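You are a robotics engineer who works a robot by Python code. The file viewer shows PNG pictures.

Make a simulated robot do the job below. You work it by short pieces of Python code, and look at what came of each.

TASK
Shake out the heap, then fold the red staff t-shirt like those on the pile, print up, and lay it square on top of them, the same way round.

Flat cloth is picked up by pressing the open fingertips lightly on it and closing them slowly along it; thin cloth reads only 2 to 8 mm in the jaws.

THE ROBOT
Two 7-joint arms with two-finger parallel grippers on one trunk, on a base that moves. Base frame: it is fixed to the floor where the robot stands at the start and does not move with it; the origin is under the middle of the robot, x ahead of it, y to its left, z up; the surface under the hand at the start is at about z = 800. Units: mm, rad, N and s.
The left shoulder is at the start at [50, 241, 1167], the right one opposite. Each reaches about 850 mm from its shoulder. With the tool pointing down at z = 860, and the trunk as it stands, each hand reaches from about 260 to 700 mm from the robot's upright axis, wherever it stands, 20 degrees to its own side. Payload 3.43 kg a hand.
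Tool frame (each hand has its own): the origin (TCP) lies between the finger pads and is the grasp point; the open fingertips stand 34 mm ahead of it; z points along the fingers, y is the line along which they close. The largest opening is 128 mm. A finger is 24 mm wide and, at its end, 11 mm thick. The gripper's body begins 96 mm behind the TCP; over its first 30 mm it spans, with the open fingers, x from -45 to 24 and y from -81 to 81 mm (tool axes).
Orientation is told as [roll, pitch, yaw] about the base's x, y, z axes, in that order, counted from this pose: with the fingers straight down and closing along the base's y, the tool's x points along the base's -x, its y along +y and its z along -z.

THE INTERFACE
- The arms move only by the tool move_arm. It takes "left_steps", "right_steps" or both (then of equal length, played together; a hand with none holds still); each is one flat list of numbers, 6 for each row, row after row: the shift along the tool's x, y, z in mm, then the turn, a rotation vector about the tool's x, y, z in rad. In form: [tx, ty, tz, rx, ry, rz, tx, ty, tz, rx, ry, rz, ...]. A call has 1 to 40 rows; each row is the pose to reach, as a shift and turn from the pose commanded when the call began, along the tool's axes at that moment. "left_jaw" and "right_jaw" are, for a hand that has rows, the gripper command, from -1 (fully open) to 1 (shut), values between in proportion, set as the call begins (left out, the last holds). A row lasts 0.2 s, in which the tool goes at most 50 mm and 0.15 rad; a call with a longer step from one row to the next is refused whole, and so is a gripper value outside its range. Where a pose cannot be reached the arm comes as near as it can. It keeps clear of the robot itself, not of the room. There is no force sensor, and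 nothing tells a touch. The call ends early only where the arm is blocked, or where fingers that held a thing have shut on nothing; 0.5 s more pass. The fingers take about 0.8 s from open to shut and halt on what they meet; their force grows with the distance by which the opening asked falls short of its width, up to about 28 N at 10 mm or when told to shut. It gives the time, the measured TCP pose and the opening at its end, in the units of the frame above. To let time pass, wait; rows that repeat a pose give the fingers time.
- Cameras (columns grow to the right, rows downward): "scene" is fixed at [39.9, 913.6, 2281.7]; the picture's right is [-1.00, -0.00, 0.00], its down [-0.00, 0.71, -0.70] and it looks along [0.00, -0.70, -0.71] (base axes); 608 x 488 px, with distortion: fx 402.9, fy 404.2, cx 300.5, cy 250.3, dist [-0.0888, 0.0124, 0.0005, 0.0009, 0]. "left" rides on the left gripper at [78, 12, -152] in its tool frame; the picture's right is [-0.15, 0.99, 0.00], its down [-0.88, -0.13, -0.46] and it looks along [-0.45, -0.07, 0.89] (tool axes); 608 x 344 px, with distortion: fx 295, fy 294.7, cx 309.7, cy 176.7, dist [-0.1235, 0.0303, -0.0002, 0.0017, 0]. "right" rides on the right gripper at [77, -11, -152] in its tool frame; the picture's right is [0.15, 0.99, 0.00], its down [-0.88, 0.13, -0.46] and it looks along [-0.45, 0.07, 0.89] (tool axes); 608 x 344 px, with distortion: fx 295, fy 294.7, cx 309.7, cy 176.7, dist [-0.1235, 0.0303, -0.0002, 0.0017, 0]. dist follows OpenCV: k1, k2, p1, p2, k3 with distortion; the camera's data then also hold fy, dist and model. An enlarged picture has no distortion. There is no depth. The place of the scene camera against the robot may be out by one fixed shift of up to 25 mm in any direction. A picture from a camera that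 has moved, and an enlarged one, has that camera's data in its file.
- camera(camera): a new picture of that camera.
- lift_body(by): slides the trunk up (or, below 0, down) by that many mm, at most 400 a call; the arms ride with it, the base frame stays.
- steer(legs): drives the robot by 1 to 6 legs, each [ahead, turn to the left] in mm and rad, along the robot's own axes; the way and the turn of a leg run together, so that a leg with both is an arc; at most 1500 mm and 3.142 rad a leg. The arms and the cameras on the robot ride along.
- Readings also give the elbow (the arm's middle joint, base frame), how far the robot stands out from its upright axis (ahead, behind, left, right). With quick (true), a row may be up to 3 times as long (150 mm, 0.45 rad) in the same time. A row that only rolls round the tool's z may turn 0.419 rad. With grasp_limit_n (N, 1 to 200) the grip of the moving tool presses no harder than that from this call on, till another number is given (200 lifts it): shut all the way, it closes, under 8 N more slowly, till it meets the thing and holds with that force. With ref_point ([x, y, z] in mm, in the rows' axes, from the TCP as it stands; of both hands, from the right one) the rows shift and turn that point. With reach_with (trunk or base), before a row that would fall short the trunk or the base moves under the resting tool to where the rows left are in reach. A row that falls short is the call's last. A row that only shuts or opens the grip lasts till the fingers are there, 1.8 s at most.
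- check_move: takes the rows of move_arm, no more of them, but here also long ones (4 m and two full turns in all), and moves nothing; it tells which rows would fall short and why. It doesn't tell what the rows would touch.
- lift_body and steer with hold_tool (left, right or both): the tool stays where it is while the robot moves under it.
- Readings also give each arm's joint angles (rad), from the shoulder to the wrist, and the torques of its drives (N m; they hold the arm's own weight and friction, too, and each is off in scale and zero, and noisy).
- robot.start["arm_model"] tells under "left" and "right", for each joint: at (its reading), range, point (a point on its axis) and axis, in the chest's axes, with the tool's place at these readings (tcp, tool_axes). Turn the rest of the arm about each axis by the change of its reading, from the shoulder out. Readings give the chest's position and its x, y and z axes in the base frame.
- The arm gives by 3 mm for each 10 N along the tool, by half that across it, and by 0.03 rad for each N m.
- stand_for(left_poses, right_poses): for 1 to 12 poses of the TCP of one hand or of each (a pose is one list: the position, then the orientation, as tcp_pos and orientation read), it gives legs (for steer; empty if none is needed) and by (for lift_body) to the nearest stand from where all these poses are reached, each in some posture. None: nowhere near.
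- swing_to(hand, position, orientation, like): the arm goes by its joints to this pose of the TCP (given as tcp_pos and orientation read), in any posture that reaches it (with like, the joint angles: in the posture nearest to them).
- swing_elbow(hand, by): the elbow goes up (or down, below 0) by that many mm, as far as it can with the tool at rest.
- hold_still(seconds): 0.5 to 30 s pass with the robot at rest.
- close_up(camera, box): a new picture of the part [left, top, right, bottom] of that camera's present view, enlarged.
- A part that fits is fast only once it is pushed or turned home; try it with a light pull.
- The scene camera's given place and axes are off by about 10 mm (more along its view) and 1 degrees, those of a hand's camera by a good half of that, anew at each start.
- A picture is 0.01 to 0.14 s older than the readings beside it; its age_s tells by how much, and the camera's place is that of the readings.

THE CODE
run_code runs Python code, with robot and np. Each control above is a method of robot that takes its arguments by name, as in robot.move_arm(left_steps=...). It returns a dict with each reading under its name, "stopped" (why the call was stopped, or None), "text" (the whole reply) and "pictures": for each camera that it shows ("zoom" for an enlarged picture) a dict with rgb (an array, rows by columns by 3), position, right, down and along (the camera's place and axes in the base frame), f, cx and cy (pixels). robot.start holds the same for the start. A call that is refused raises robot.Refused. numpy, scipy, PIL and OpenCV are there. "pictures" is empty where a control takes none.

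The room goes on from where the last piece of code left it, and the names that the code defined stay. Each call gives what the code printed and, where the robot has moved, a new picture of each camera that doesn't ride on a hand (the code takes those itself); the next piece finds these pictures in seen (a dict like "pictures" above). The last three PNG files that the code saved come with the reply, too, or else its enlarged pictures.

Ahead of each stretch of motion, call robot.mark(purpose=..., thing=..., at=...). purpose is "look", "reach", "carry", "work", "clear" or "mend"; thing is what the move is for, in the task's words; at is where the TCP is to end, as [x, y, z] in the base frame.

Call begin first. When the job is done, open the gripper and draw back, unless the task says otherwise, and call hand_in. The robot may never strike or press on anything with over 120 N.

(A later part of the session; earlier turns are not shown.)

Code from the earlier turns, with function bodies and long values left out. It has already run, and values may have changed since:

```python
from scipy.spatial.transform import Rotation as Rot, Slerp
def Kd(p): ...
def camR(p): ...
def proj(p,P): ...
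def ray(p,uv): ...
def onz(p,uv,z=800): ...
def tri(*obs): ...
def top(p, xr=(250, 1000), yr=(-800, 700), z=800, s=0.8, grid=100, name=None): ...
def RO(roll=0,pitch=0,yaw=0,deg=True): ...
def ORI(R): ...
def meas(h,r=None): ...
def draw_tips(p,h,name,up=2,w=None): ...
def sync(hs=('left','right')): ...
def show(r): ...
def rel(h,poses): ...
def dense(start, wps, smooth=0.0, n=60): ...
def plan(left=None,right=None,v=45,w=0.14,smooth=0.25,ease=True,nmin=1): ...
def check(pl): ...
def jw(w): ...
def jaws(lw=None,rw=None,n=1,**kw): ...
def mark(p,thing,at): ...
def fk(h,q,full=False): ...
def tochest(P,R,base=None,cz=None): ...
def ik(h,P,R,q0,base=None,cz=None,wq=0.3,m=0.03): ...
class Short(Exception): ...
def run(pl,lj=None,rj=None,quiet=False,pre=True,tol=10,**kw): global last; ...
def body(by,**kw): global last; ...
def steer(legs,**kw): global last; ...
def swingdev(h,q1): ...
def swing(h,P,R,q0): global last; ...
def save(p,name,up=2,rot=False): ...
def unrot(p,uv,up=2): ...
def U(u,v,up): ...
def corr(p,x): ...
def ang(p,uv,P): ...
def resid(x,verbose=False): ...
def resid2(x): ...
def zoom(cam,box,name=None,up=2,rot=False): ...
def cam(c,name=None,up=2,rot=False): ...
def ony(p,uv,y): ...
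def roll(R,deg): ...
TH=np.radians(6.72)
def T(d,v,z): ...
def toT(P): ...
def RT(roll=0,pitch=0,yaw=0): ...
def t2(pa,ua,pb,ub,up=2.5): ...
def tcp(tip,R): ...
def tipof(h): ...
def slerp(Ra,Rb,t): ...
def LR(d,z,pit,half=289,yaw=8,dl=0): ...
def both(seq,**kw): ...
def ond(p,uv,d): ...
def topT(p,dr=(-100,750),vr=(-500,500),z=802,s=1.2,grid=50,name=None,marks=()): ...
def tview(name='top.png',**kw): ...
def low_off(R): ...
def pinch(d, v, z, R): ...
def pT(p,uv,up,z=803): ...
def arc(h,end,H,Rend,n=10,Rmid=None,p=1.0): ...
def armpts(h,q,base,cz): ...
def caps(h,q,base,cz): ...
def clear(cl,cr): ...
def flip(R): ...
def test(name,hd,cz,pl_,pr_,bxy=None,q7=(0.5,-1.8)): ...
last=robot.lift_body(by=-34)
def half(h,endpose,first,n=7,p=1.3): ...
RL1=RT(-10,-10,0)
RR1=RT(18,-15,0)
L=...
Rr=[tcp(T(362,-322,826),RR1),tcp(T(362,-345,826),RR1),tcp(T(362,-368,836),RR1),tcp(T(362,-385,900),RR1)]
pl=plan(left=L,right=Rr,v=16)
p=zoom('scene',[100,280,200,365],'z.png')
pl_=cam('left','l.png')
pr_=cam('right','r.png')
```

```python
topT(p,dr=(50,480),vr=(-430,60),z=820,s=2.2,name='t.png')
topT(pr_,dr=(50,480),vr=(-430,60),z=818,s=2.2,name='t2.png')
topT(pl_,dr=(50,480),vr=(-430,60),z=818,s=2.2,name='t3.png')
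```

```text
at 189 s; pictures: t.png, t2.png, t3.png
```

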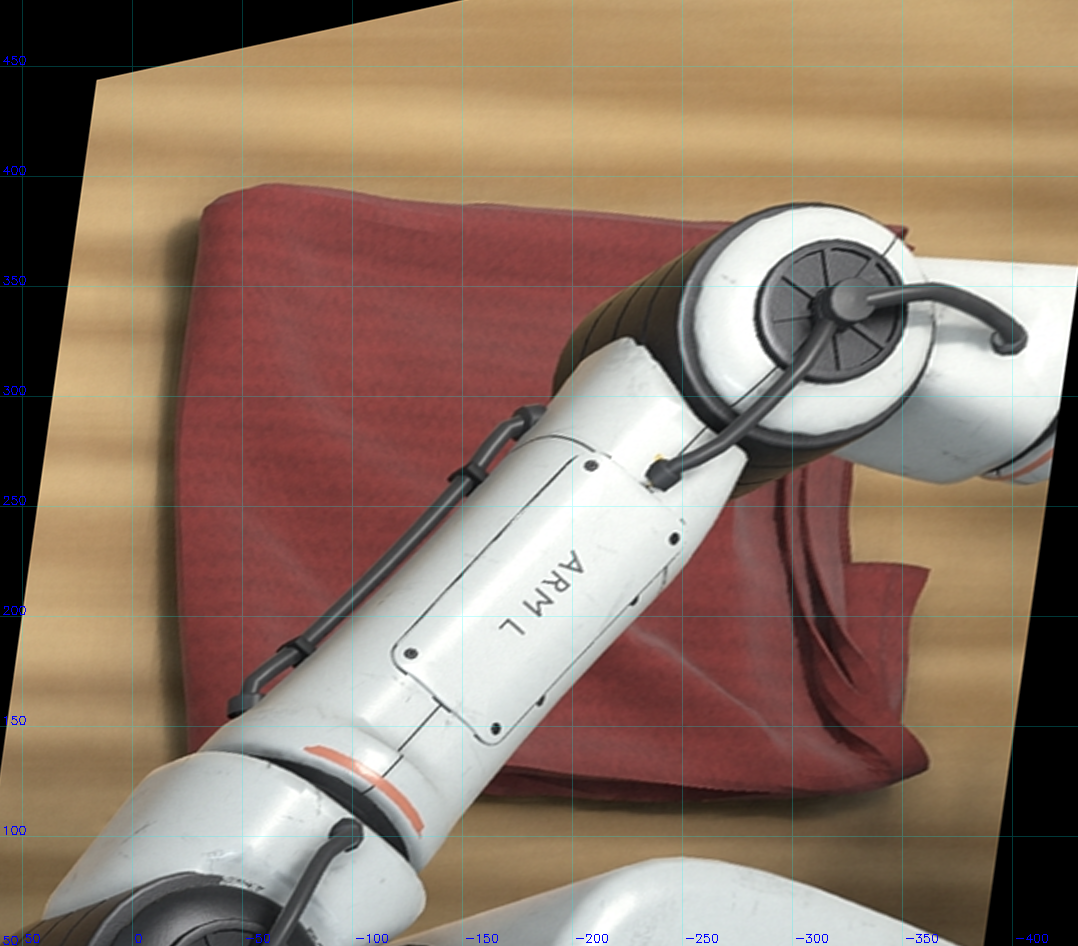

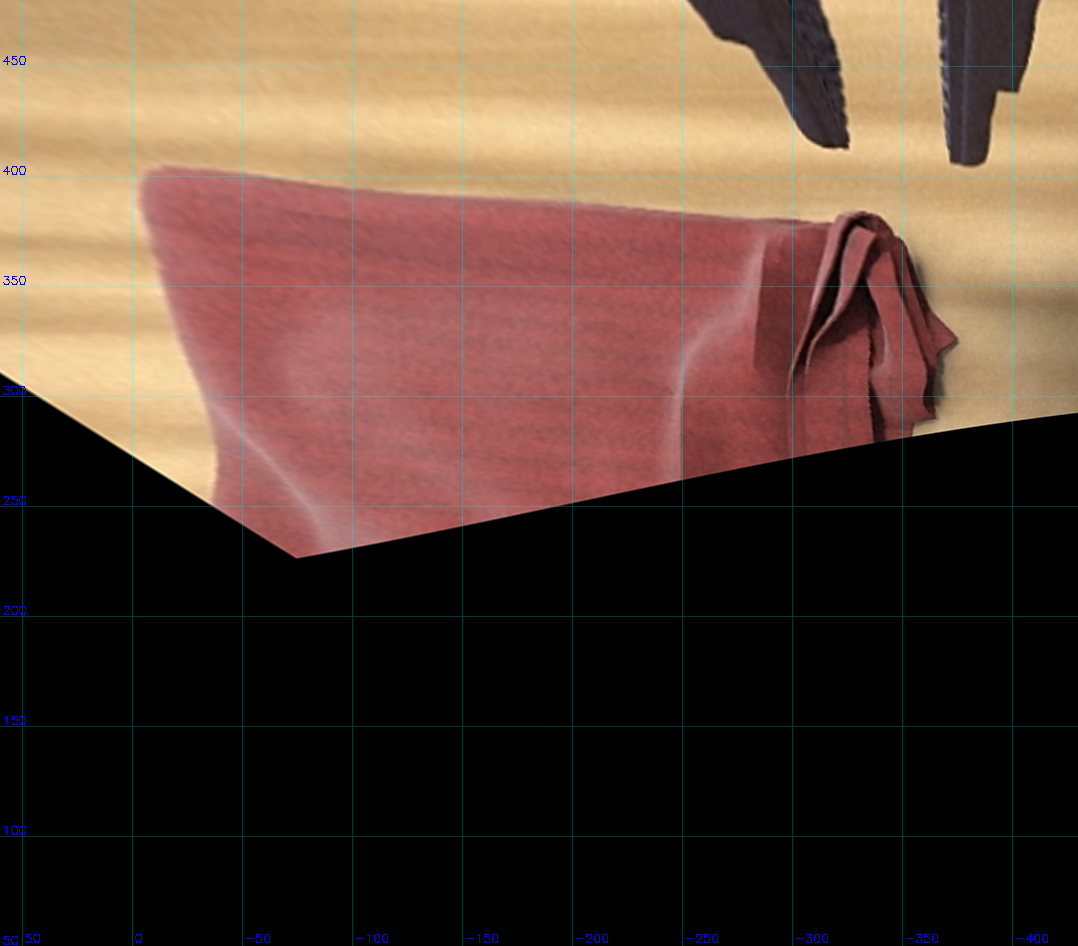

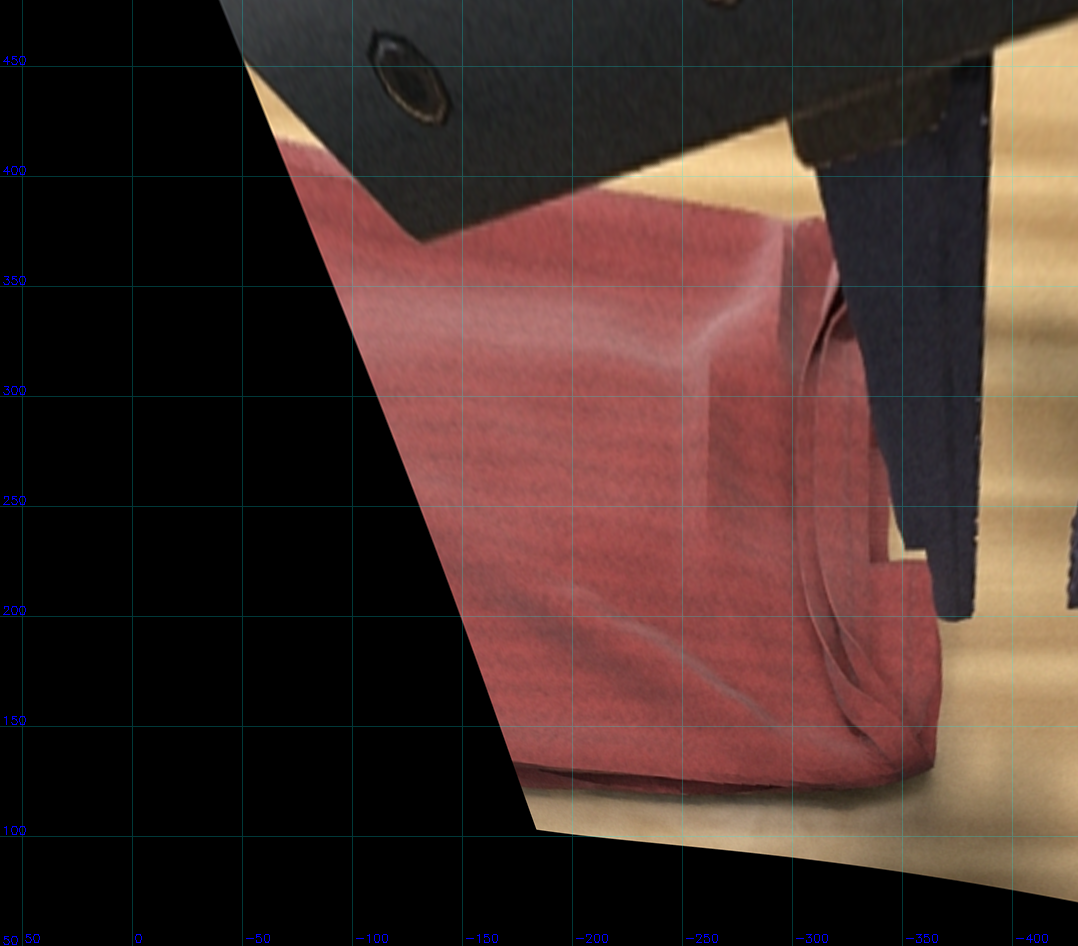

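```python
pb=zoom('scene',[170,300,340,480],'z.png')
for h in ['left','right']:
    print(h,[np.round(j['range'],2).tolist() for j in robot.start['arm_model'][h]['joints']] if 'joints' in robot.start['arm_model'][h] else robot.start['arm_model'][h].keys())
print(last['text'] if 'text' in last else last.keys())
```

```text
left dict_keys(['at', 'range', 'point', 'axis', 'slides', 'tcp', 'tool_axes'])
right dict_keys(['at', 'range', 'point', 'axis', 'slides', 'tcp', 'tool_axes'])
t: 189.1
left_tcp_pos: [621.8, -294.9, 932.4]
left_orientation: [-0.246, -0.175, 0.117]
left_grip_width: 25.8
left_joint angles: [1.607, -0.262, -1.51, 1.197, 1.351, -1.442, 1.845]
left_joint torques: [12.38, 0.12, 6.08, 0.33, -0.2, 0.25, 0.08]
left_elbow: [607.0, 56.0, 1139.0]
right_tcp_pos: [819.5, -300.9, 931.1]
right_orientation: [0.318, -0.263, 0.115]
right_grip_width: 25.8
right_joint angles: [1.415, 0.361, -1.087, 0.852, 1.485, -1.522, 0.0]
right_joint torques: [17.5, 0.81, 5.82, 2.32, 0.48, 0.19, -0.03]
right_elbow: [476.0, -401.0, 1091.0]
left joints allow a turn about the tool's z of: [4.712, -1.222]
right joints allow a turn about the tool's z of: [2.967, -2.967]
trunk travel left (down, up): [-297.0, 104.0]
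robot x, y, heading: [234.3, 14.0, -0.28]
stands out: [690.0, 280.0, 300.0, 400.0]
chest position: [237.2, 15.4, 1127.6]
chest axes: [[0.961, -0.2767, 0.0], [0.2767, 0.961, 0.0001], [0.0, -0.0001, 1.0]]
at 189 s; pictures: z.png
```

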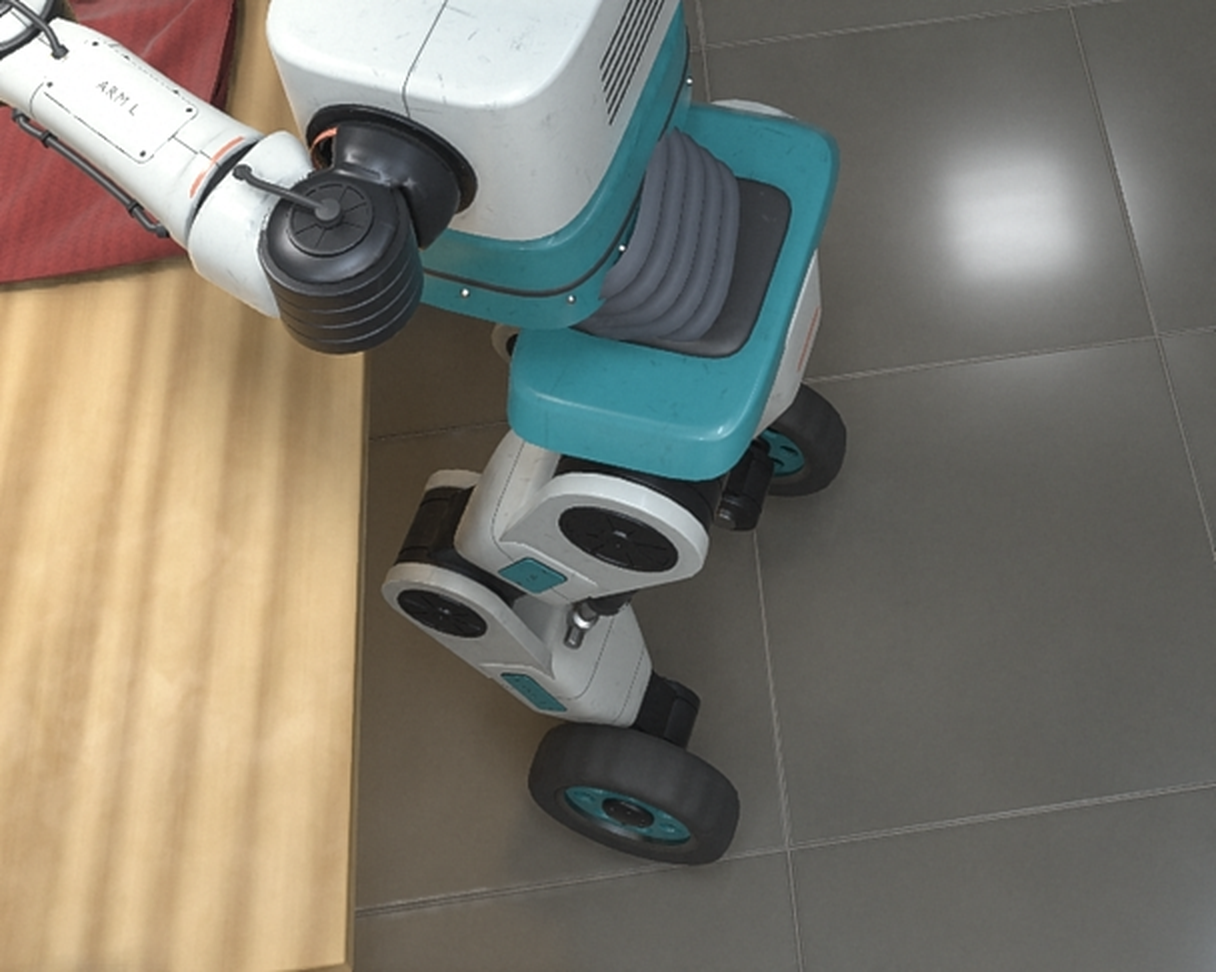

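```python
print(robot.start['arm_model']['left']['range'])
bx,by,bh=last['robot x, y, heading']
def torob(P):
    c,s=np.cos(bh),np.sin(bh);d=np.array(P[:2])-[bx,by];return np.array([c*d[0]+s*d[1],-s*d[0]+c*d[1],P[2]])
for nm,uv in [('knee hub',(440,612)),('knee front',(385,595)),('wheel hub',(628,812)),('hip hub',(618,538)),('pelvis FL',(512,400)),('pelvis BL',(740,440))]:
    print(nm,[np.round(torob(T(*pT(pb,uv,2,z),z))).tolist() for z in ([100,120] if 'wheel' in nm else [350,400,450,500] if 'knee' in nm else [650,700,750,800])])
```

```text
[[-1.15192, 2.96706], [-0.40143, 2.56563], [-2.56563, 2.56563], [0.03491, 2.51327], [-2.86234, 2.86234], [-2.00713, 2.00713], [-3.00197, 3.00197]]
knee hub [[144.0, 169.0, 350.0], [129.0, 185.0, 400.0], [114.0, 202.0, 450.0], [99.0, 219.0, 500.0]]
knee front [[200.0, 167.0, 350.0], [183.0, 184.0, 400.0], [167.0, 201.0, 450.0], [150.0, 218.0, 500.0]]
wheel hub [[-34.0, 218.0, 100.0], [-38.0, 223.0, 120.0]]
hip hub [[-60.0, 178.0, 650.0], [-72.0, 198.0, 700.0], [-84.0, 218.0, 750.0], [-95.0, 237.0, 800.0]]
pelvis FL [[65.0, 90.0, 650.0], [49.0, 112.0, 700.0], [34.0, 135.0, 750.0], [19.0, 157.0, 800.0]]
pelvis BL [[-130.0, 75.0, 650.0], [-139.0, 98.0, 700.0], [-149.0, 120.0, 750.0], [-158.0, 143.0, 800.0]]
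at 189 s; pictures: none, as the robot has not moved
```

```python
def RP(pitch,yaw,roll=0):
    # yaw about the vertical first, then lean about the table's axes (pitch<0: points away, roll>0: points left)
    return RT(roll,pitch,0)@RT(0,0,0).T@RT(0,0,yaw)
for d0,v0 in [(-195,-575)]:
    bxy=T(d0,v0,0)[:2]
    for hd in [5,12,20]:
      for cz in [1126,1180]:
        for pL,pR in [(-12,-5),(-20,-12)]:
            test(f'pick {pL} {pR}',hd,cz,tcp(T(365,-325,802),RP(pL,0,0)),tcp(T(140,-328,802),RP(pR,0,6)),bxy=bxy,q7=(1.2,1.2))
    for hd in [-8,0,5,12]:
        for cz in [1180,1225]:
            for pt in [-75,-90]:
                test(f'touch {pt}',hd,cz,tcp(T(650,-547,1110),RP(pt,90)),tcp(T(650,-772,1110),RP(pt,90)),bxy=bxy,q7=(2.2,2.2))
    for hd in [-8,0,5,12]:
        test('end',hd,1180,tcp(T(380,-547,845),RP(-20,90)),tcp(T(380,-772,845),RP(-20,90)),bxy=bxy,q7=(2.2,2.2))
```

```text
pick -12 -5 5 1126 ([1.35, 0.64, -1.43, 1.47, 1.25, -1.41, 0.74], 0.0) ([1.37, -0.37, -1.57, 1.25, 1.27, -1.49, 1.71], 0.1) clear (45, 4, 3)
pick -20 -12 5 1126 ([1.32, 0.73, -1.44, 1.65, 1.12, -1.31, 0.86], 0.0) ([1.33, -0.37, -1.57, 1.35, 1.1, -1.54, 1.8], 2.6) clear (39, 4, 3)
pick -12 -5 5 1180 ([1.27, 0.62, -1.47, 1.42, 1.2, -1.3, 0.74], 0.0) ([1.19, -0.37, -1.57, 1.2, 1.1, -1.47, 1.66], 0.4) clear (45, 4, 3)
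pick -20 -12 5 1180 ([1.24, 0.7, -1.49, 1.59, 1.05, -1.2, 0.87], 0.0) ([1.13, -0.37, -1.57, 1.3, 0.91, -1.54, 1.73], 2.0) clear (40, 4, 3)
pick -12 -5 12 1126 ([1.38, 0.44, -1.45, 1.31, 1.27, -1.39, 0.66], 0.0) ([1.31, -0.23, -1.5, 1.38, 1.19, -1.56, 1.8], 0.0) clear (36, 1, 2)
pick -20 -12 12 1126 ([1.35, 0.53, -1.47, 1.5, 1.14, -1.29, 0.79], 0.0) ([1.35, -0.25, -1.57, 1.45, 1.12, -1.57, 1.9], 0.0) clear (40, 4, 3)
pick -12 -5 12 1180 ([1.3, 0.42, -1.5, 1.25, 1.22, -1.29, 0.65], 0.0) ([1.3, -0.23, -1.66, 1.33, 1.21, -1.41, 1.81], 0.0) clear (34, 1, 1)
pick -20 -12 12 1180 ([1.27, 0.51, -1.51, 1.44, 1.07, -1.19, 0.79], 0.0) ([1.23, -0.25, -1.64, 1.4, 1.02, -1.5, 1.88], 0.0) clear (40, 4, 3)
pick -12 -5 20 1126 ([1.4, 0.2, -1.47, 1.09, 1.28, -1.37, 0.55], 0.0) ([1.33, -0.07, -1.5, 1.53, 1.21, -1.57, 1.92], 0.0) clear (18, 1, 2)
pick -20 -12 20 1126 ([1.37, 0.31, -1.49, 1.31, 1.17, -1.27, 0.69], 0.0) ([1.32, -0.1, -1.53, 1.58, 1.09, -1.63, 1.99], 0.0) clear (31, 1, 2)
pick -12 -5 20 1180 ([1.32, 0.17, -1.51, 1.03, 1.25, -1.27, 0.53], 0.0) ([1.21, -0.07, -1.54, 1.48, 1.09, -1.52, 1.88], 0.0) clear (16, 1, 1)
pick -20 -12 20 1180 ([1.29, 0.29, -1.54, 1.25, 1.11, -1.17, 0.68], 0.0) ([1.2, -0.1, -1.58, 1.53, 0.97, -1.57, 1.97], 0.0) clear (31, 1, 2)
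touch -75 -8 1180 ([1.47, 0.28, -1.38, 1.1, 0.22, -1.0, 2.84], 0.0) ([1.15, -0.37, 0.28, 0.86, 2.83, 0.67, 1.45], 1.8) clear (66, 4, 2)
touch -90 -8 1180 ([1.2, 0.25, -1.14, 1.13, -0.36, -0.91, 2.97], 0.0) ([1.15, 0.11, -0.85, 0.91, 2.8, 0.46, 2.69], 0.0) clear (68, 4, 2)
touch -75 -8 1225 ([1.35, 0.27, -1.31, 1.09, 0.09, -0.97, 2.86], 0.0) ([1.08, -0.37, 0.28, 0.84, 2.83, 0.58, 1.43], 2.5) clear (65, 4, 2)
touch -90 -8 1225 ([1.06, 0.19, -0.99, 1.07, -0.55, -0.83, 2.97], 0.0) ([1.05, 0.05, -0.73, 0.84, 2.59, 0.37, 2.75], 0.0) clear (68, 4, 2)
touch -75 0 1180 ([1.54, 0.02, -1.51, 0.82, 0.32, -0.84, 2.86], 0.0) ([1.89, 0.38, -2.19, 1.13, 0.51, -0.56, 0.15], 0.0) clear (68, 4, 2)
touch -90 0 1180 ([1.23, -0.01, -1.09, 0.86, -0.45, -0.76, 2.97], 0.0) ([1.75, 0.4, -2.17, 1.16, -0.1, -0.74, 0.63], 0.0) clear (68, 4, 2)
touch -75 0 1225 ([1.41, 0.01, -1.38, 0.81, 0.13, -0.82, 2.86], 0.0) ([1.79, 0.38, -2.18, 1.12, 0.36, -0.57, 0.26], 0.0) clear (68, 4, 2)
touch -90 0 1225 ([1.09, -0.09, -0.87, 0.79, -0.72, -0.66, 2.97], 0.0) ([1.65, 0.38, -2.17, 1.11, -0.21, -0.76, 0.7], 0.0) clear (68, 4, 2)
touch -75 5 1180 ([1.58, -0.17, -1.6, 0.58, 0.43, -0.7, 2.84], 0.0) ([1.84, 0.58, -2.04, 1.27, 0.45, -0.66, 0.04], 0.0) clear (68, 4, 2)
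touch -90 5 1180 ([1.24, -0.21, -0.97, 0.64, -0.59, -0.63, 2.97], 0.0) ([1.79, 0.55, -2.19, 1.3, -0.11, -0.8, 0.61], 0.0) clear (68, 4, 2)
touch -75 5 1225 ([1.51, -0.19, -1.63, 0.55, 0.33, -0.67, 2.94], 0.0) ([1.75, 0.58, -2.03, 1.26, 0.31, -0.67, 0.15], 0.0) clear (68, 4, 2)
touch -90 5 1225 ([1.09, -0.36, -0.44, 0.54, -1.19, -0.45, 2.97], 0.0) ([1.7, 0.52, -2.22, 1.25, -0.2, -0.83, 0.71], 0.0) clear (68, 4, 2)
touch -75 12 1180 ([1.56, -0.37, -1.57, 0.37, 0.47, -0.54, 2.74], 16.1) ([1.95, 0.77, -2.17, 1.44, 0.41, -0.72, 0.12], 0.0) clear (80, 4, 2)
touch -90 12 1180 ([1.3, -0.37, -0.97, 0.45, -0.58, -0.49, 2.97], 16.3) ([1.84, 0.76, -2.22, 1.46, -0.13, -0.87, 0.58], 0.0) clear (80, 4, 2)
touch -75 12 1225 ([1.48, -0.37, -1.57, 0.36, 0.33, -0.51, 2.84], 17.7) ([1.87, 0.76, -2.2, 1.42, 0.27, -0.72, 0.27], 0.0) clear (81, 4, 2)
touch -90 12 1225 ([1.2, -0.37, -0.86, 0.47, -0.74, -0.44, 2.97], 23.8) ([1.78, 0.71, -2.31, 1.41, -0.21, -0.91, 0.73], 0.0) clear (84, 4, 2)
end -8 1180 ([1.27, 0.44, -1.41, 1.59, 0.96, -1.49, 2.84], 0.0) ([0.64, -0.36, 0.04, 1.49, 2.83, 1.77, 1.45], 0.0) clear (68, 4, 2)
end 0 1180 ([1.3, 0.24, -1.45, 1.42, 0.98, -1.44, 2.75], 0.0) ([1.51, 0.7, -1.74, 1.65, 1.19, -1.18, -0.52], 0.0) clear (68, 4, 2)
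end 5 1180 ([1.32, 0.11, -1.48, 1.3, 1.0, -1.41, 2.69], 0.0) ([1.5, 0.84, -1.73, 1.75, 1.17, -1.19, -0.47], 0.0) clear (68, 4, 2)
end 12 1180 ([1.34, -0.07, -1.51, 1.13, 1.03, -1.36, 2.59], 0.0) ([1.46, 1.05, -1.69, 1.88, 1.13, -1.22, -0.43], 0.0) clear (68, 4, 2)
at 189 s; pictures: none, as the robot has not moved
```

```python
ps=cam('scene',None,1)
for nm,uv,z in [('stove rail far',(445,228),850),('stove rail mid',(520,385),850),('stove leg',(480,425),0),('stove leg2',(428,305),0),('pot top L',(133,186),930),('pot top R',(178,186),930),('pot front',(157,200),930),('pot bottom',(158,210),800),('counter corner',(175,217),800),('green leg',(303,242),0)]:
    print(nm,np.round(pT(ps,uv,1,z)))
def drive(legs,s=None):
    if s is None:
        b=last['robot x, y, heading'];d,v=toT(np.array([b[0],b[1],0]))[:2];th=b[2]-TH
    else: d,v,th=s
    for L,a in legs:
        for i in range(200):
            th+=a/400;d+=L/200*np.cos(th);v+=L/200*np.sin(th);th+=a/400
        print(round(d),round(v),round(np.degrees(th),1))
    return d,v,th
drive([[-200,1.97],[-595,0],[170,-1.36]])
```

```text
stove rail far [-1236.  -541.]
stove rail mid [-1190.   347.]
stove leg [-1385.   201.]
stove leg2 [-1380.  -656.]
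pot top L [  430. -1050.]
pot top R [  170. -1007.]
pot front [ 275. -896.]
pot bottom [ 311. -974.]
counter corner [ 205. -896.]
green leg [ -597. -1406.]
-331 -108 90.1
-330 -703 90.1
-231 -581 12.2
at 189 s; pictures: none, as the robot has not moved
```

```python
mark('reach','folded red staff t-shirt',T(365,-325,836))
body(58)
r=steer([[-200,1.97],[-595,0]])
print(r['text'][:200]); drive([[0,0]])
```

```text
t 190.4 stopped: None
  left [621.5, -295.2, 990.0] [-14.1  -9.9   6.7] w 25.8 cmd [ 621.5 -295.2  990. ] elb [607.0, 56.0, 1200.0] q [1.63, -0.26, -1.52, 1.2, 1.37, -1.43, 1.85]
  right [819.5, -301.0, 988.2] [ 18.1 -15.    6.6] w 25.8 cmd [ 819.5 -301.   988.2] elb [475.0, -402.0, 1150.0] q [1.43, 0.37, -1.12, 0.85, 1.51, -1.51, 0.0]
  base [234.4, 14.0, -0.28] chest [237.4, 15.3, 1182.8] out [690.0, 280.0, 300.0, 410.0]
t 198.6 stopped: None
  left [322.5, -186.8, 990.1] [-14.1 -10.  122.3] w 25.8 cmd [ 322.5 -186.8  990.1] elb [12.0, -353.0, 1200.0] q [1.62, -0.26, -1.52, 1.2, 1.37, -1.43, 1.85]
  right [243.1, -6.1, 988.6] [ 18.2 -15.  122.2] w 25.8 cmd [243.1  -6.1 988.6] elb [483.0, -273.0, 1150.0] q [1.43, 0.37, -1.12, 0.85, 1.51, -1.51, 0.0]
  base [209.7, -664.7, 1.735] chest [208.7, -667.9, 1182.9] out [690.0, 280.0, 300.0, 410.0]
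t: 198.6
left_tcp_pos: [322.5, -186.8, 990.1]
left_orientation: [-0.246, -0.174, 2.134]
left_grip_width: 25.8
left_joint angles: [1.625, -0.262, -1.524, 1.196, 1.374, -1.431, 1.847]
left_joint torques
-294 -686 92.7
at 199 s; pictures: scene
```

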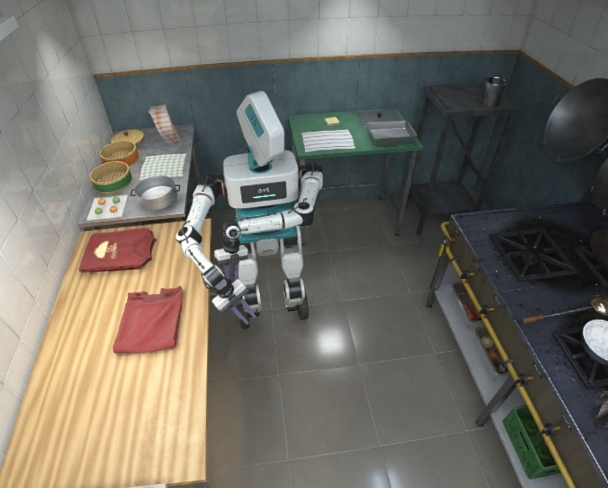

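```python
pk=zoom('scene',[105,275,195,365],'z.png')
topT(pk,dr=(50,480),vr=(-430,60),z=815,s=2.2,name='t.png')
pp2=zoom('scene',[70,215,170,285])
topT(pp2,dr=(250,720),vr=(-860,-440),z=824,s=2.2,name='t2.png')
drive([[170,-1.41]]);drive([[160,-1.41]])
```

```text
-198 -562 11.9
-204 -569 11.9
at 199 s; pictures: z.png, t.png, t2.png
```

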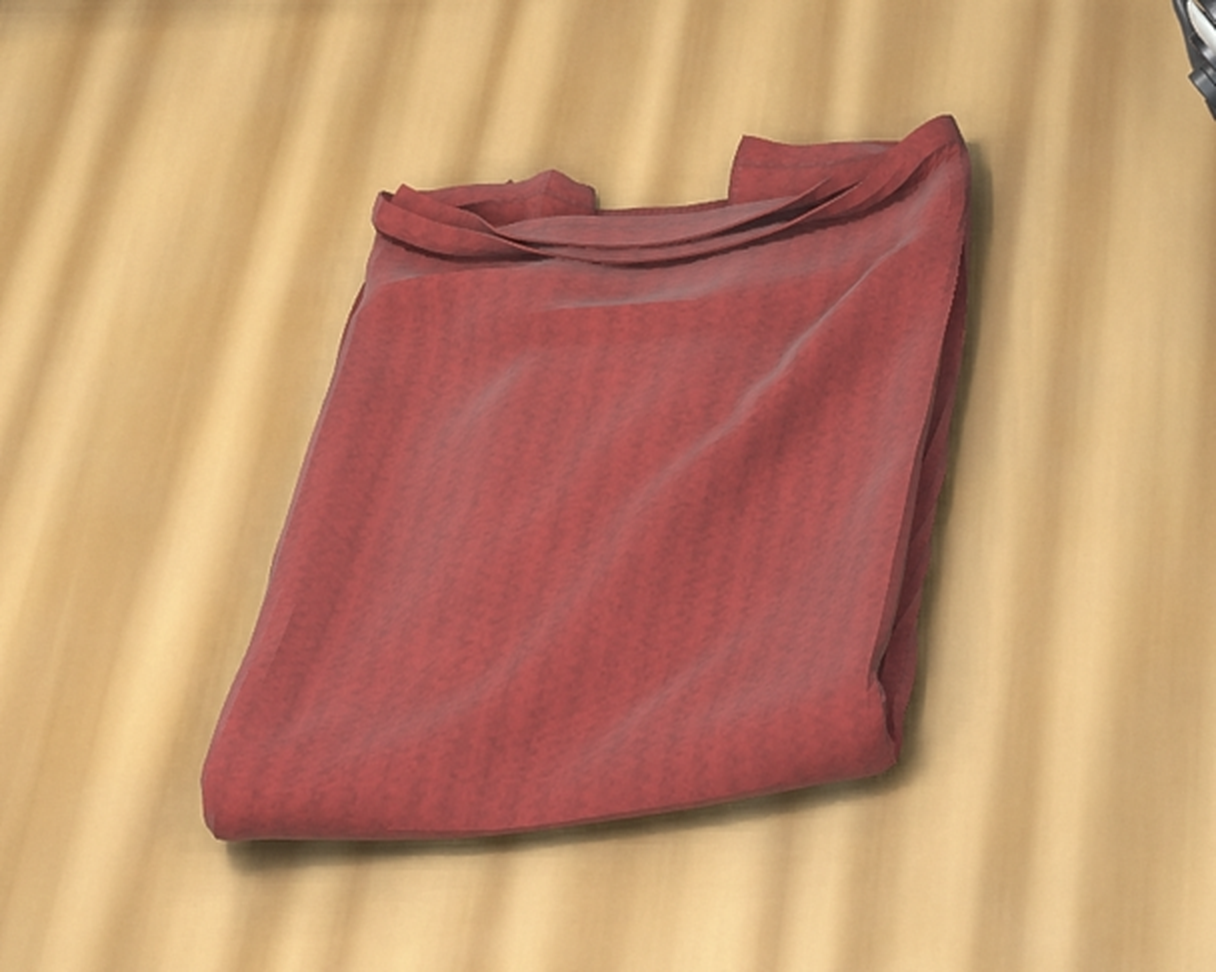

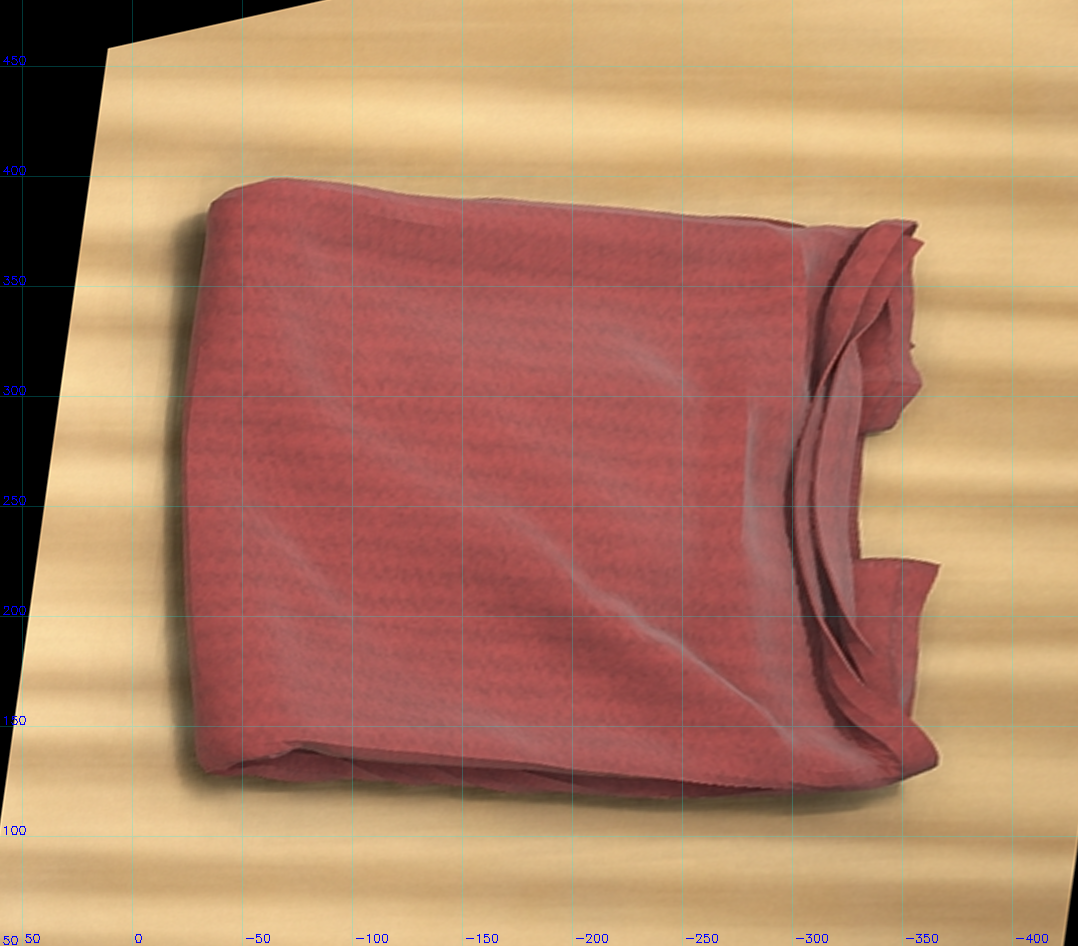

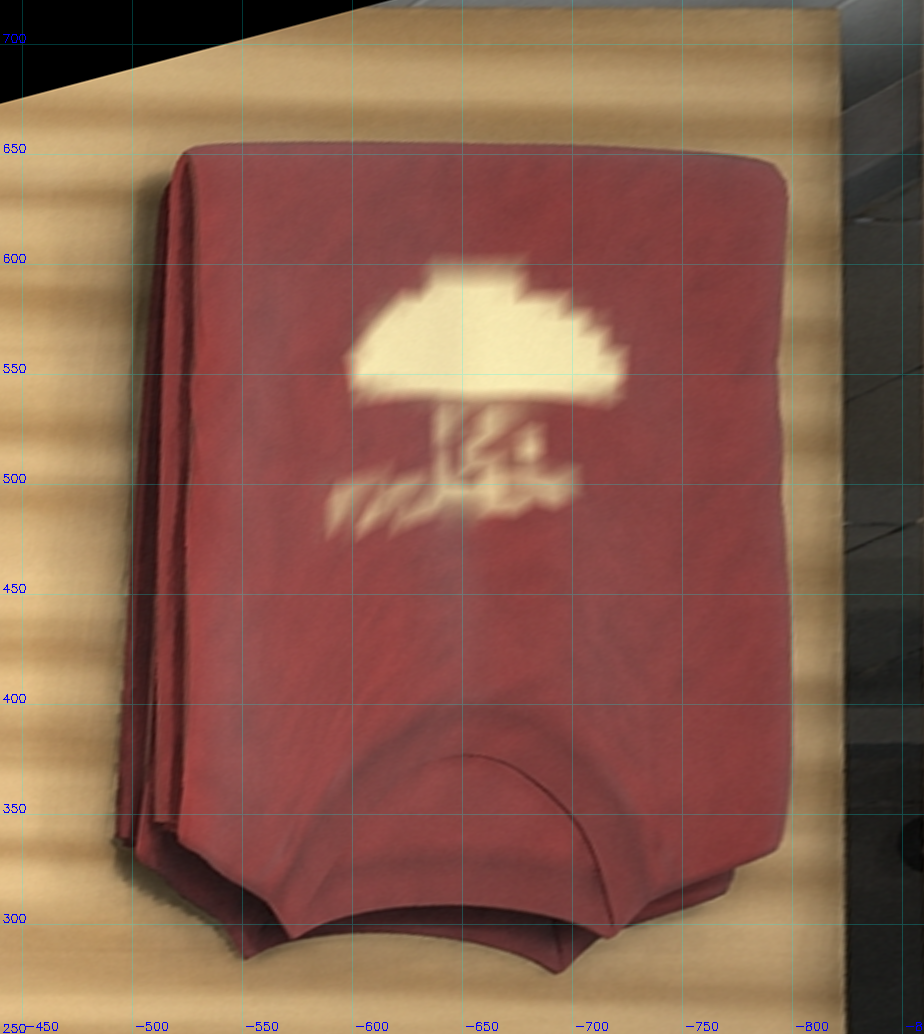

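```python
for L_,a_ in [(165,-1.55),(165,-1.50),(165,-1.44)]:
    d0,v0,th=drive([[L_,a_]]);hd=round(np.degrees(th),1)
    bxy=T(d0,v0,0)[:2]
    for cz in [1183]:
        for tl in [35,45]:
            test(f'pick {tl}',hd,cz,pinch(358,-306,803,RP(8,-90,tl)),pinch(140,-306,803,RP(-10,-90,tl)),bxy=bxy,q7=(-0.5,2.5))
        for pt in [-75,-90]:
            test(f'touch {pt}',hd,cz,tcp(T(650,-562,1120),RP(pt,0,0)),tcp(T(650,-756,1120),RP(pt,0,0)),bxy=bxy,q7=(1.2,1.2))
        test('end',hd,cz,tcp(T(360,-562,852),RP(-52,0)),tcp(T(360,-756,852),RP(-52,0)),bxy=bxy,q7=(1.2,1.2))
```

```text
-195 -574 3.9
pick 35 3.9 1183 ([1.36, 0.08, -1.75, 0.72, 1.14, -1.74, -0.99], 0.0) ([0.65, -0.14, -1.23, 1.6, 0.52, -1.28, 2.97], 0.0) clear (34, 0, 4)
pick 45 3.9 1183 ([1.32, -0.07, -1.84, 0.55, 1.06, -1.77, -1.01], 0.0) ([0.65, 0.0, -1.28, 1.67, 0.59, -1.03, 2.97], 0.0) clear (28, 0, 4)
touch -75 3.9 1183 ([1.63, -0.19, -1.73, 0.56, 0.53, -0.71, 1.32], 0.0) ([1.44, 0.55, -1.32, 1.24, 0.34, -0.82, 1.12], 0.0) clear (8, 3, 3)
touch -90 3.9 1183 ([1.54, -0.17, -1.83, 0.64, -0.01, -0.74, 1.83], 0.0) ([1.29, 0.56, -1.3, 1.27, -0.22, -0.74, 1.51], 0.0) clear (8, 3, 3)
end 3.9 1183 ([1.2, 0.21, -1.72, 1.76, 0.25, -1.46, 1.67], 0.0) ([1.01, 0.93, -1.54, 2.15, 0.13, -1.27, 1.55], 0.0) clear (8, 3, 3)
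-197 -571 6.7
pick 35 6.7 1183 ([1.35, -0.06, -1.76, 0.54, 1.13, -1.71, -1.08], 0.0) ([0.62, -0.1, -1.18, 1.65, 0.49, -1.3, 2.97], 0.0) clear (24, 0, 4)
pick 45 6.7 1183 ([1.26, -0.31, -1.83, 0.14, 1.0, -1.68, -1.2], 0.4) ([0.61, 0.05, -1.23, 1.72, 0.56, -1.05, 2.97], 0.0) clear (13, 0, 4)
touch -75 6.7 1183 ([1.58, -0.37, -1.58, 0.28, 0.5, -0.59, 1.15], 2.1) ([1.45, 0.64, -1.34, 1.3, 0.34, -0.84, 1.14], 0.0) clear (9, 3, 3)
touch -90 6.7 1183 ([1.54, -0.35, -1.99, 0.38, 0.11, -0.6, 1.89], 0.0) ([1.3, 0.66, -1.32, 1.33, -0.21, -0.76, 1.54], 0.0) clear (8, 3, 3)
end 6.7 1183 ([1.21, 0.14, -1.73, 1.7, 0.26, -1.43, 1.65], 0.0) ([1.01, 1.01, -1.56, 2.18, 0.12, -1.27, 1.59], 0.0) clear (8, 3, 3)
-200 -567 10.2
pick 35 10.2 1183 ([1.3, -0.32, -1.65, 0.13, 0.98, -1.62, -1.27], 3.4) ([0.58, -0.05, -1.13, 1.71, 0.46, -1.34, 2.97], 0.0) clear (-2, 0, 2)
pick 45 10.2 1183 ([1.25, -0.37, -1.62, 0.14, 0.77, -1.65, -1.22], 11.8) ([0.56, 0.1, -1.17, 1.77, 0.53, -1.08, 2.97], 0.0) clear (12, 0, 4)
touch -75 10.2 1183 ([1.57, -0.37, -1.57, 0.37, 0.47, -0.56, 1.18], 20.7) ([1.43, 0.75, -1.33, 1.37, 0.34, -0.85, 1.15], 0.0) clear (24, 3, 3)
touch -90 10.2 1183 ([1.45, -0.37, -1.57, 0.37, -0.21, -0.54, 1.73], 16.6) ([1.28, 0.77, -1.32, 1.4, -0.2, -0.78, 1.55], 0.0) clear (21, 3, 3)
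end 10.2 1183 ([1.21, 0.06, -1.74, 1.63, 0.28, -1.38, 1.62], 0.0) ([0.98, 1.1, -1.54, 2.22, 0.1, -1.27, 1.62], 0.0) clear (8, 3, 3)
at 199 s; pictures: none, as the robot has not moved
```

```python
def RY(pitch,inw,flipd=False):
    # closing along v; pitch<0 points away; inw>0 swings the fingers to the left within the plane of the jaws
    R=RT(inw,pitch,0)
    return R@Rot.from_euler('z',np.pi).as_matrix() if flipd else R
for L_,a_ in [(160,-1.62),(165,-1.58),(165,-1.55)]:
    d0,v0,th=drive([[L_,a_]]);hd=round(np.degrees(th),1)
    bxy=T(d0,v0,0)[:2]
    for cz in [1150,1183]:
        for tl in [35,42]:
            test(f'pick {tl}',hd,cz,pinch(358,-306,803,RP(8,-90,tl)),pinch(140,-306,803,RP(-10,90,tl)),bxy=bxy,q7=(-0.5,0))
        for pt in [-75,-90]:
            test(f'touch {pt}',hd,cz,tcp(T(650,-562,1120),RY(pt,-10)),tcp(T(650,-756,1120),RY(pt,10,True)),bxy=bxy,q7=(1.2,-1.8))
        test('end',hd,cz,tcp(T(360,-562,852),RY(-52,-10)),tcp(T(360,-756,852),RY(-52,10,True)),bxy=bxy,q7=(1.2,-1.8))
```

```text
-195 -582 -0.1
pick 35 -0.1 1150 ([1.42, 0.27, -1.72, 0.97, 1.17, -1.83, -0.91], 0.0) ([1.08, -0.17, -1.55, 1.56, 0.84, -1.08, 0.13], 0.0) clear (65, 1, 3)
pick 42 -0.1 1150 ([1.41, 0.19, -1.79, 0.9, 1.13, -1.86, -0.9], 0.0) ([1.0, -0.09, -1.52, 1.62, 0.77, -0.97, 0.08], 0.0) clear (62, 1, 3)
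touch -75 -0.1 1150 ([1.54, 0.12, -1.34, 0.9, 0.45, -0.71, 1.03], 0.0) ([1.51, 0.49, -1.31, 1.11, 0.66, -0.6, -2.32], 0.0) clear (63, 3, 3)
touch -90 -0.1 1150 ([1.46, 0.16, -1.45, 0.98, -0.12, -0.64, 1.54], 0.0) ([1.28, 0.49, -1.14, 1.17, -0.0, -0.45, -1.95], 0.0) clear (63, 3, 3)
end -0.1 1150 ([1.14, 0.48, -1.57, 1.98, 0.24, -1.33, 1.55], 0.0) ([1.02, 0.98, -1.43, 2.15, 0.28, -1.02, -1.76], 0.0) clear (63, 3, 3)
pick 35 -0.1 1183 ([1.36, 0.24, -1.74, 0.9, 1.15, -1.77, -0.92], 0.0) ([1.02, -0.17, -1.58, 1.51, 0.79, -1.02, 0.1], 0.0) clear (72, 1, 3)
pick 42 -0.1 1183 ([1.35, 0.15, -1.8, 0.82, 1.1, -1.8, -0.91], 0.0) ([0.93, -0.08, -1.55, 1.57, 0.73, -0.91, 0.05], 0.0) clear (68, 1, 3)
touch -75 -0.1 1183 ([1.55, 0.14, -1.49, 0.91, 0.43, -0.66, 1.19], 0.0) ([1.46, 0.49, -1.33, 1.12, 0.57, -0.56, -2.24], 0.0) clear (63, 3, 3)
touch -90 -0.1 1183 ([1.37, 0.15, -1.4, 0.96, -0.24, -0.62, 1.58], 0.0) ([1.2, 0.47, -1.08, 1.15, -0.12, -0.42, -1.92], 0.0) clear (63, 3, 3)
end -0.1 1183 ([1.08, 0.47, -1.6, 1.93, 0.16, -1.28, 1.58], 0.0) ([0.96, 0.96, -1.45, 2.09, 0.19, -0.97, -1.72], 0.0) clear (63, 3, 3)
-193 -576 2.2
pick 35 2.2 1150 ([1.42, 0.19, -1.73, 0.89, 1.17, -1.82, -0.94], 0.0) ([1.07, -0.12, -1.54, 1.62, 0.81, -1.1, 0.16], 0.0) clear (61, 1, 3)
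pick 42 2.2 1150 ([1.4, 0.1, -1.79, 0.81, 1.12, -1.85, -0.93], 0.0) ([0.99, -0.03, -1.51, 1.68, 0.74, -0.99, 0.11], 0.0) clear (58, 1, 3)
touch -75 2.2 1150 ([1.62, 0.04, -1.52, 0.81, 0.56, -0.64, 1.12], 0.0) ([1.52, 0.58, -1.34, 1.18, 0.65, -0.61, -2.27], 0.0) clear (63, 3, 3)
touch -90 2.2 1150 ([1.48, 0.07, -1.5, 0.89, -0.12, -0.6, 1.58], 0.0) ([1.26, 0.58, -1.12, 1.24, 0.0, -0.47, -1.95], 0.0) clear (63, 3, 3)
end 2.2 1150 ([1.15, 0.41, -1.58, 1.94, 0.25, -1.32, 1.54], 0.0) ([1.01, 1.06, -1.43, 2.19, 0.27, -1.01, -1.73], 0.0) clear (63, 3, 3)
pick 35 2.2 1183 ([1.36, 0.15, -1.74, 0.81, 1.15, -1.76, -0.95], 0.0) ([1.01, -0.11, -1.57, 1.57, 0.76, -1.04, 0.14], 0.0) clear (68, 1, 3)
pick 42 2.2 1183 ([1.34, 0.06, -1.81, 0.72, 1.1, -1.79, -0.95], 0.0) ([0.92, -0.03, -1.53, 1.63, 0.7, -0.93, 0.08], 0.0) clear (64, 1, 3)
touch -75 2.2 1183 ([1.56, 0.04, -1.52, 0.82, 0.46, -0.62, 1.18], 0.0) ([1.45, 0.59, -1.33, 1.19, 0.56, -0.58, -2.21], 0.0) clear (63, 3, 3)
touch -90 2.2 1183 ([1.44, 0.06, -1.54, 0.87, -0.22, -0.6, 1.69], 0.0) ([1.17, 0.55, -1.06, 1.22, -0.11, -0.44, -1.91], 0.0) clear (63, 3, 3)
end 2.2 1183 ([1.09, 0.4, -1.61, 1.89, 0.17, -1.27, 1.57], 0.0) ([0.94, 1.03, -1.45, 2.13, 0.17, -0.97, -1.69], 0.0) clear (63, 3, 3)
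-195 -574 3.9
pick 35 3.9 1150 ([1.42, 0.11, -1.73, 0.81, 1.17, -1.8, -0.98], 0.0) ([1.07, -0.08, -1.53, 1.65, 0.8, -1.11, 0.18], 0.0) clear (58, 1, 3)
pick 42 3.9 1150 ([1.4, 0.03, -1.8, 0.72, 1.11, -1.83, -0.98], 0.0) ([0.98, 0.01, -1.5, 1.71, 0.73, -1.0, 0.13], 0.0) clear (54, 1, 3)
touch -75 3.9 1150 ([1.63, -0.04, -1.55, 0.71, 0.61, -0.59, 1.09], 0.0) ([1.52, 0.64, -1.34, 1.22, 0.64, -0.62, -2.25], 0.0) clear (63, 3, 3)
touch -90 3.9 1150 ([1.49, 0.0, -1.52, 0.81, -0.12, -0.56, 1.6], 0.0) ([1.25, 0.63, -1.11, 1.28, 0.0, -0.48, -1.94], 0.0) clear (63, 3, 3)
end 3.9 1150 ([1.16, 0.37, -1.58, 1.9, 0.26, -1.3, 1.53], 0.0) ([1.0, 1.11, -1.43, 2.21, 0.26, -1.01, -1.71], 0.0) clear (63, 3, 3)
pick 35 3.9 1183 ([1.36, 0.08, -1.75, 0.72, 1.14, -1.74, -0.99], 0.0) ([1.01, -0.08, -1.56, 1.6, 0.75, -1.05, 0.16], 0.0) clear (64, 1, 3)
pick 42 3.9 1183 ([1.33, -0.02, -1.81, 0.62, 1.09, -1.77, -1.0], 0.0) ([0.92, 0.01, -1.52, 1.65, 0.68, -0.94, 0.1], 0.0) clear (60, 1, 3)
touch -75 3.9 1183 ([1.57, -0.03, -1.55, 0.73, 0.5, -0.57, 1.17], 0.0) ([1.44, 0.64, -1.32, 1.23, 0.55, -0.59, -2.2], 0.0) clear (63, 3, 3)
touch -90 3.9 1183 ([1.45, -0.01, -1.56, 0.78, -0.22, -0.56, 1.72], 0.0) ([1.16, 0.61, -1.06, 1.26, -0.11, -0.45, -1.9], 0.0) clear (63, 3, 3)
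end 3.9 1183 ([1.1, 0.36, -1.61, 1.85, 0.18, -1.25, 1.55], 0.0) ([0.93, 1.08, -1.45, 2.15, 0.15, -0.96, -1.66], 0.0) clear (63, 3, 3)
at 199 s; pictures: none, as the robot has not moved
```

```python
r=steer([[163,-1.58]])
drive([[0,0]])
pl_=cam('left','l.png'); pr_=cam('right','r.png')
```

```text
t 202.9 stopped: None
  left [776.5, -659.1, 990.3] [-14.1 -10.   32.6] w 25.8 cmd [ 776.5 -659.1  990.3] elb [609.0, -350.0, 1200.0] q [1.62, -0.26, -1.52, 1.19, 1.37, -1.43, 1.84]
  right [956.7, -578.1, 989.3] [ 18.2 -15.1  32.5] w 25.8 cmd [ 956.7 -578.1  989.3] elb [691.0, -819.0, 1151.0] q [1.43, 0.36, -1.12, 0.85, 1.51, -1.52, -0.0]
  base [295.4, -551.0, 0.168] chest [294.3, -547.5, 1182.9] out [690.0, 280.0, 300.0, 400.0]
-195 -583 2.9
at 203 s; pictures: scene, l.png, r.png
```

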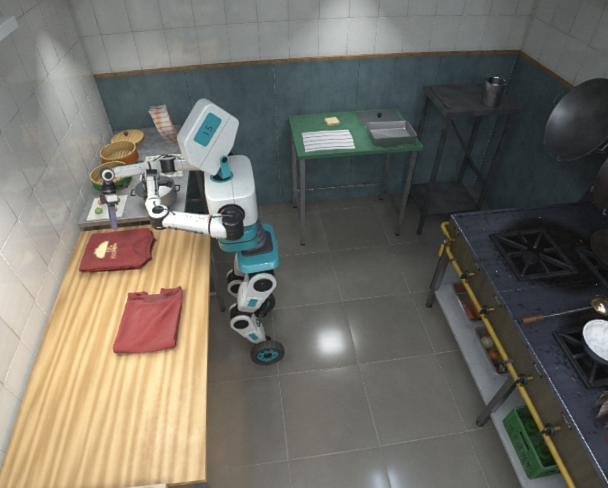

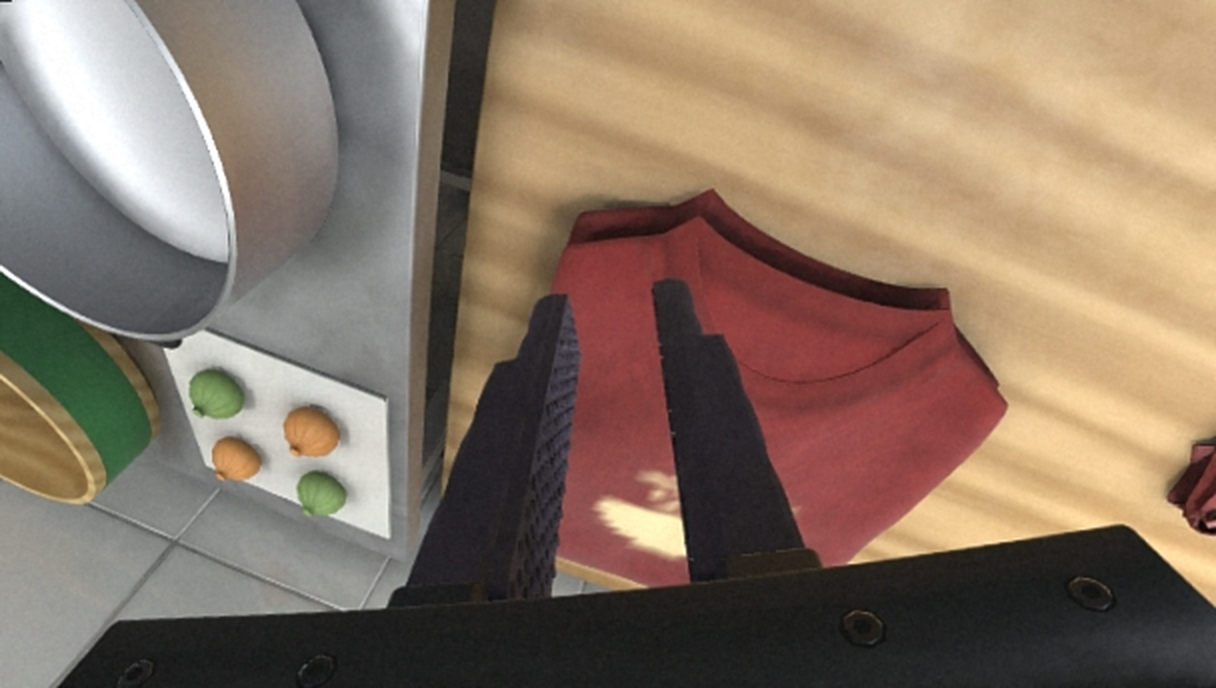

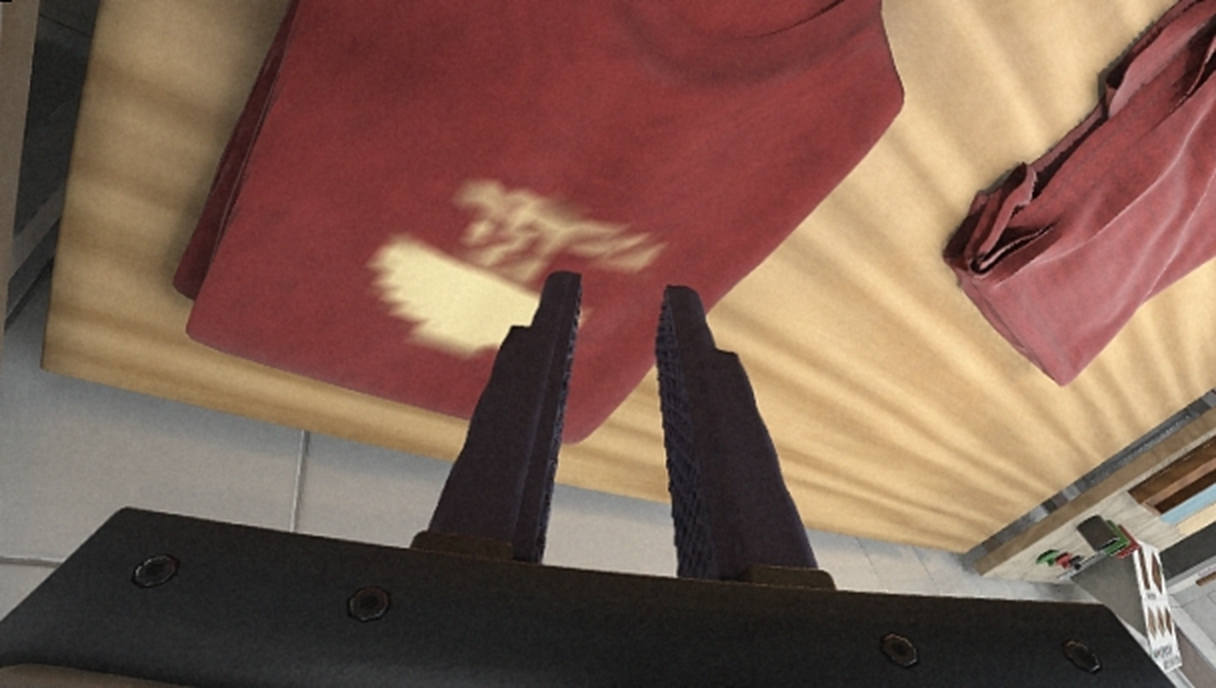

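```python
pileL,pileR=pl_,pr_
for z in [818,824,830]:
    print(z,'L', [np.round(pT(pl_,uv,2,z)).tolist() for uv in [(568,246),(700,215),(950,313),(1008,405)]], 'R',[np.round(pT(pr_,uv,2,z)).tolist() for uv in [(187,335),(572,444),(904,98)]])
print('lower', [np.round(pT(pl_,uv,2,806)).tolist() for uv in [(580,212),(713,188),(948,290),(1000,385)]], np.round(pT(pr_,(175,290),2,808)))
print('pot', [[np.round(pT(pl_,uv,2,z)).tolist() for z in (900,920,940)] for uv in [(232,230),(200,130)]], np.round(pT(pl_,(338,160),2,800)))
topT(pr_,dr=(250,720),vr=(-860,-440),z=824,s=2.2,name='t.png')
topT(pl_,dr=(250,720),vr=(-860,-440),z=822,s=2.2,name='t2.png')
```

```text
818 L [[346.0, -794.0], [300.0, -730.0], [303.0, -581.0], [346.0, -511.0]] R [[660.0, -790.0], [666.0, -515.0], [332.0, -510.0]]
824 L [[342.0, -793.0], [298.0, -730.0], [300.0, -584.0], [342.0, -516.0]] R [[654.0, -789.0], [660.0, -520.0], [333.0, -516.0]]
830 L [[339.0, -792.0], [295.0, -730.0], [297.0, -588.0], [339.0, -520.0]] R [[648.0, -789.0], [654.0, -526.0], [334.0, -522.0]]
lower [[329.0, -794.0], [289.0, -728.0], [296.0, -584.0], [342.0, -516.0]] [ 640. -802.]
pot [[[349.0, -950.0], [331.0, -931.0], [313.0, -912.0]], [[298.0, -959.0], [285.0, -939.0], [272.0, -919.0]]] [ 352. -954.]
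at 203 s; pictures: t.png, t2.png
```

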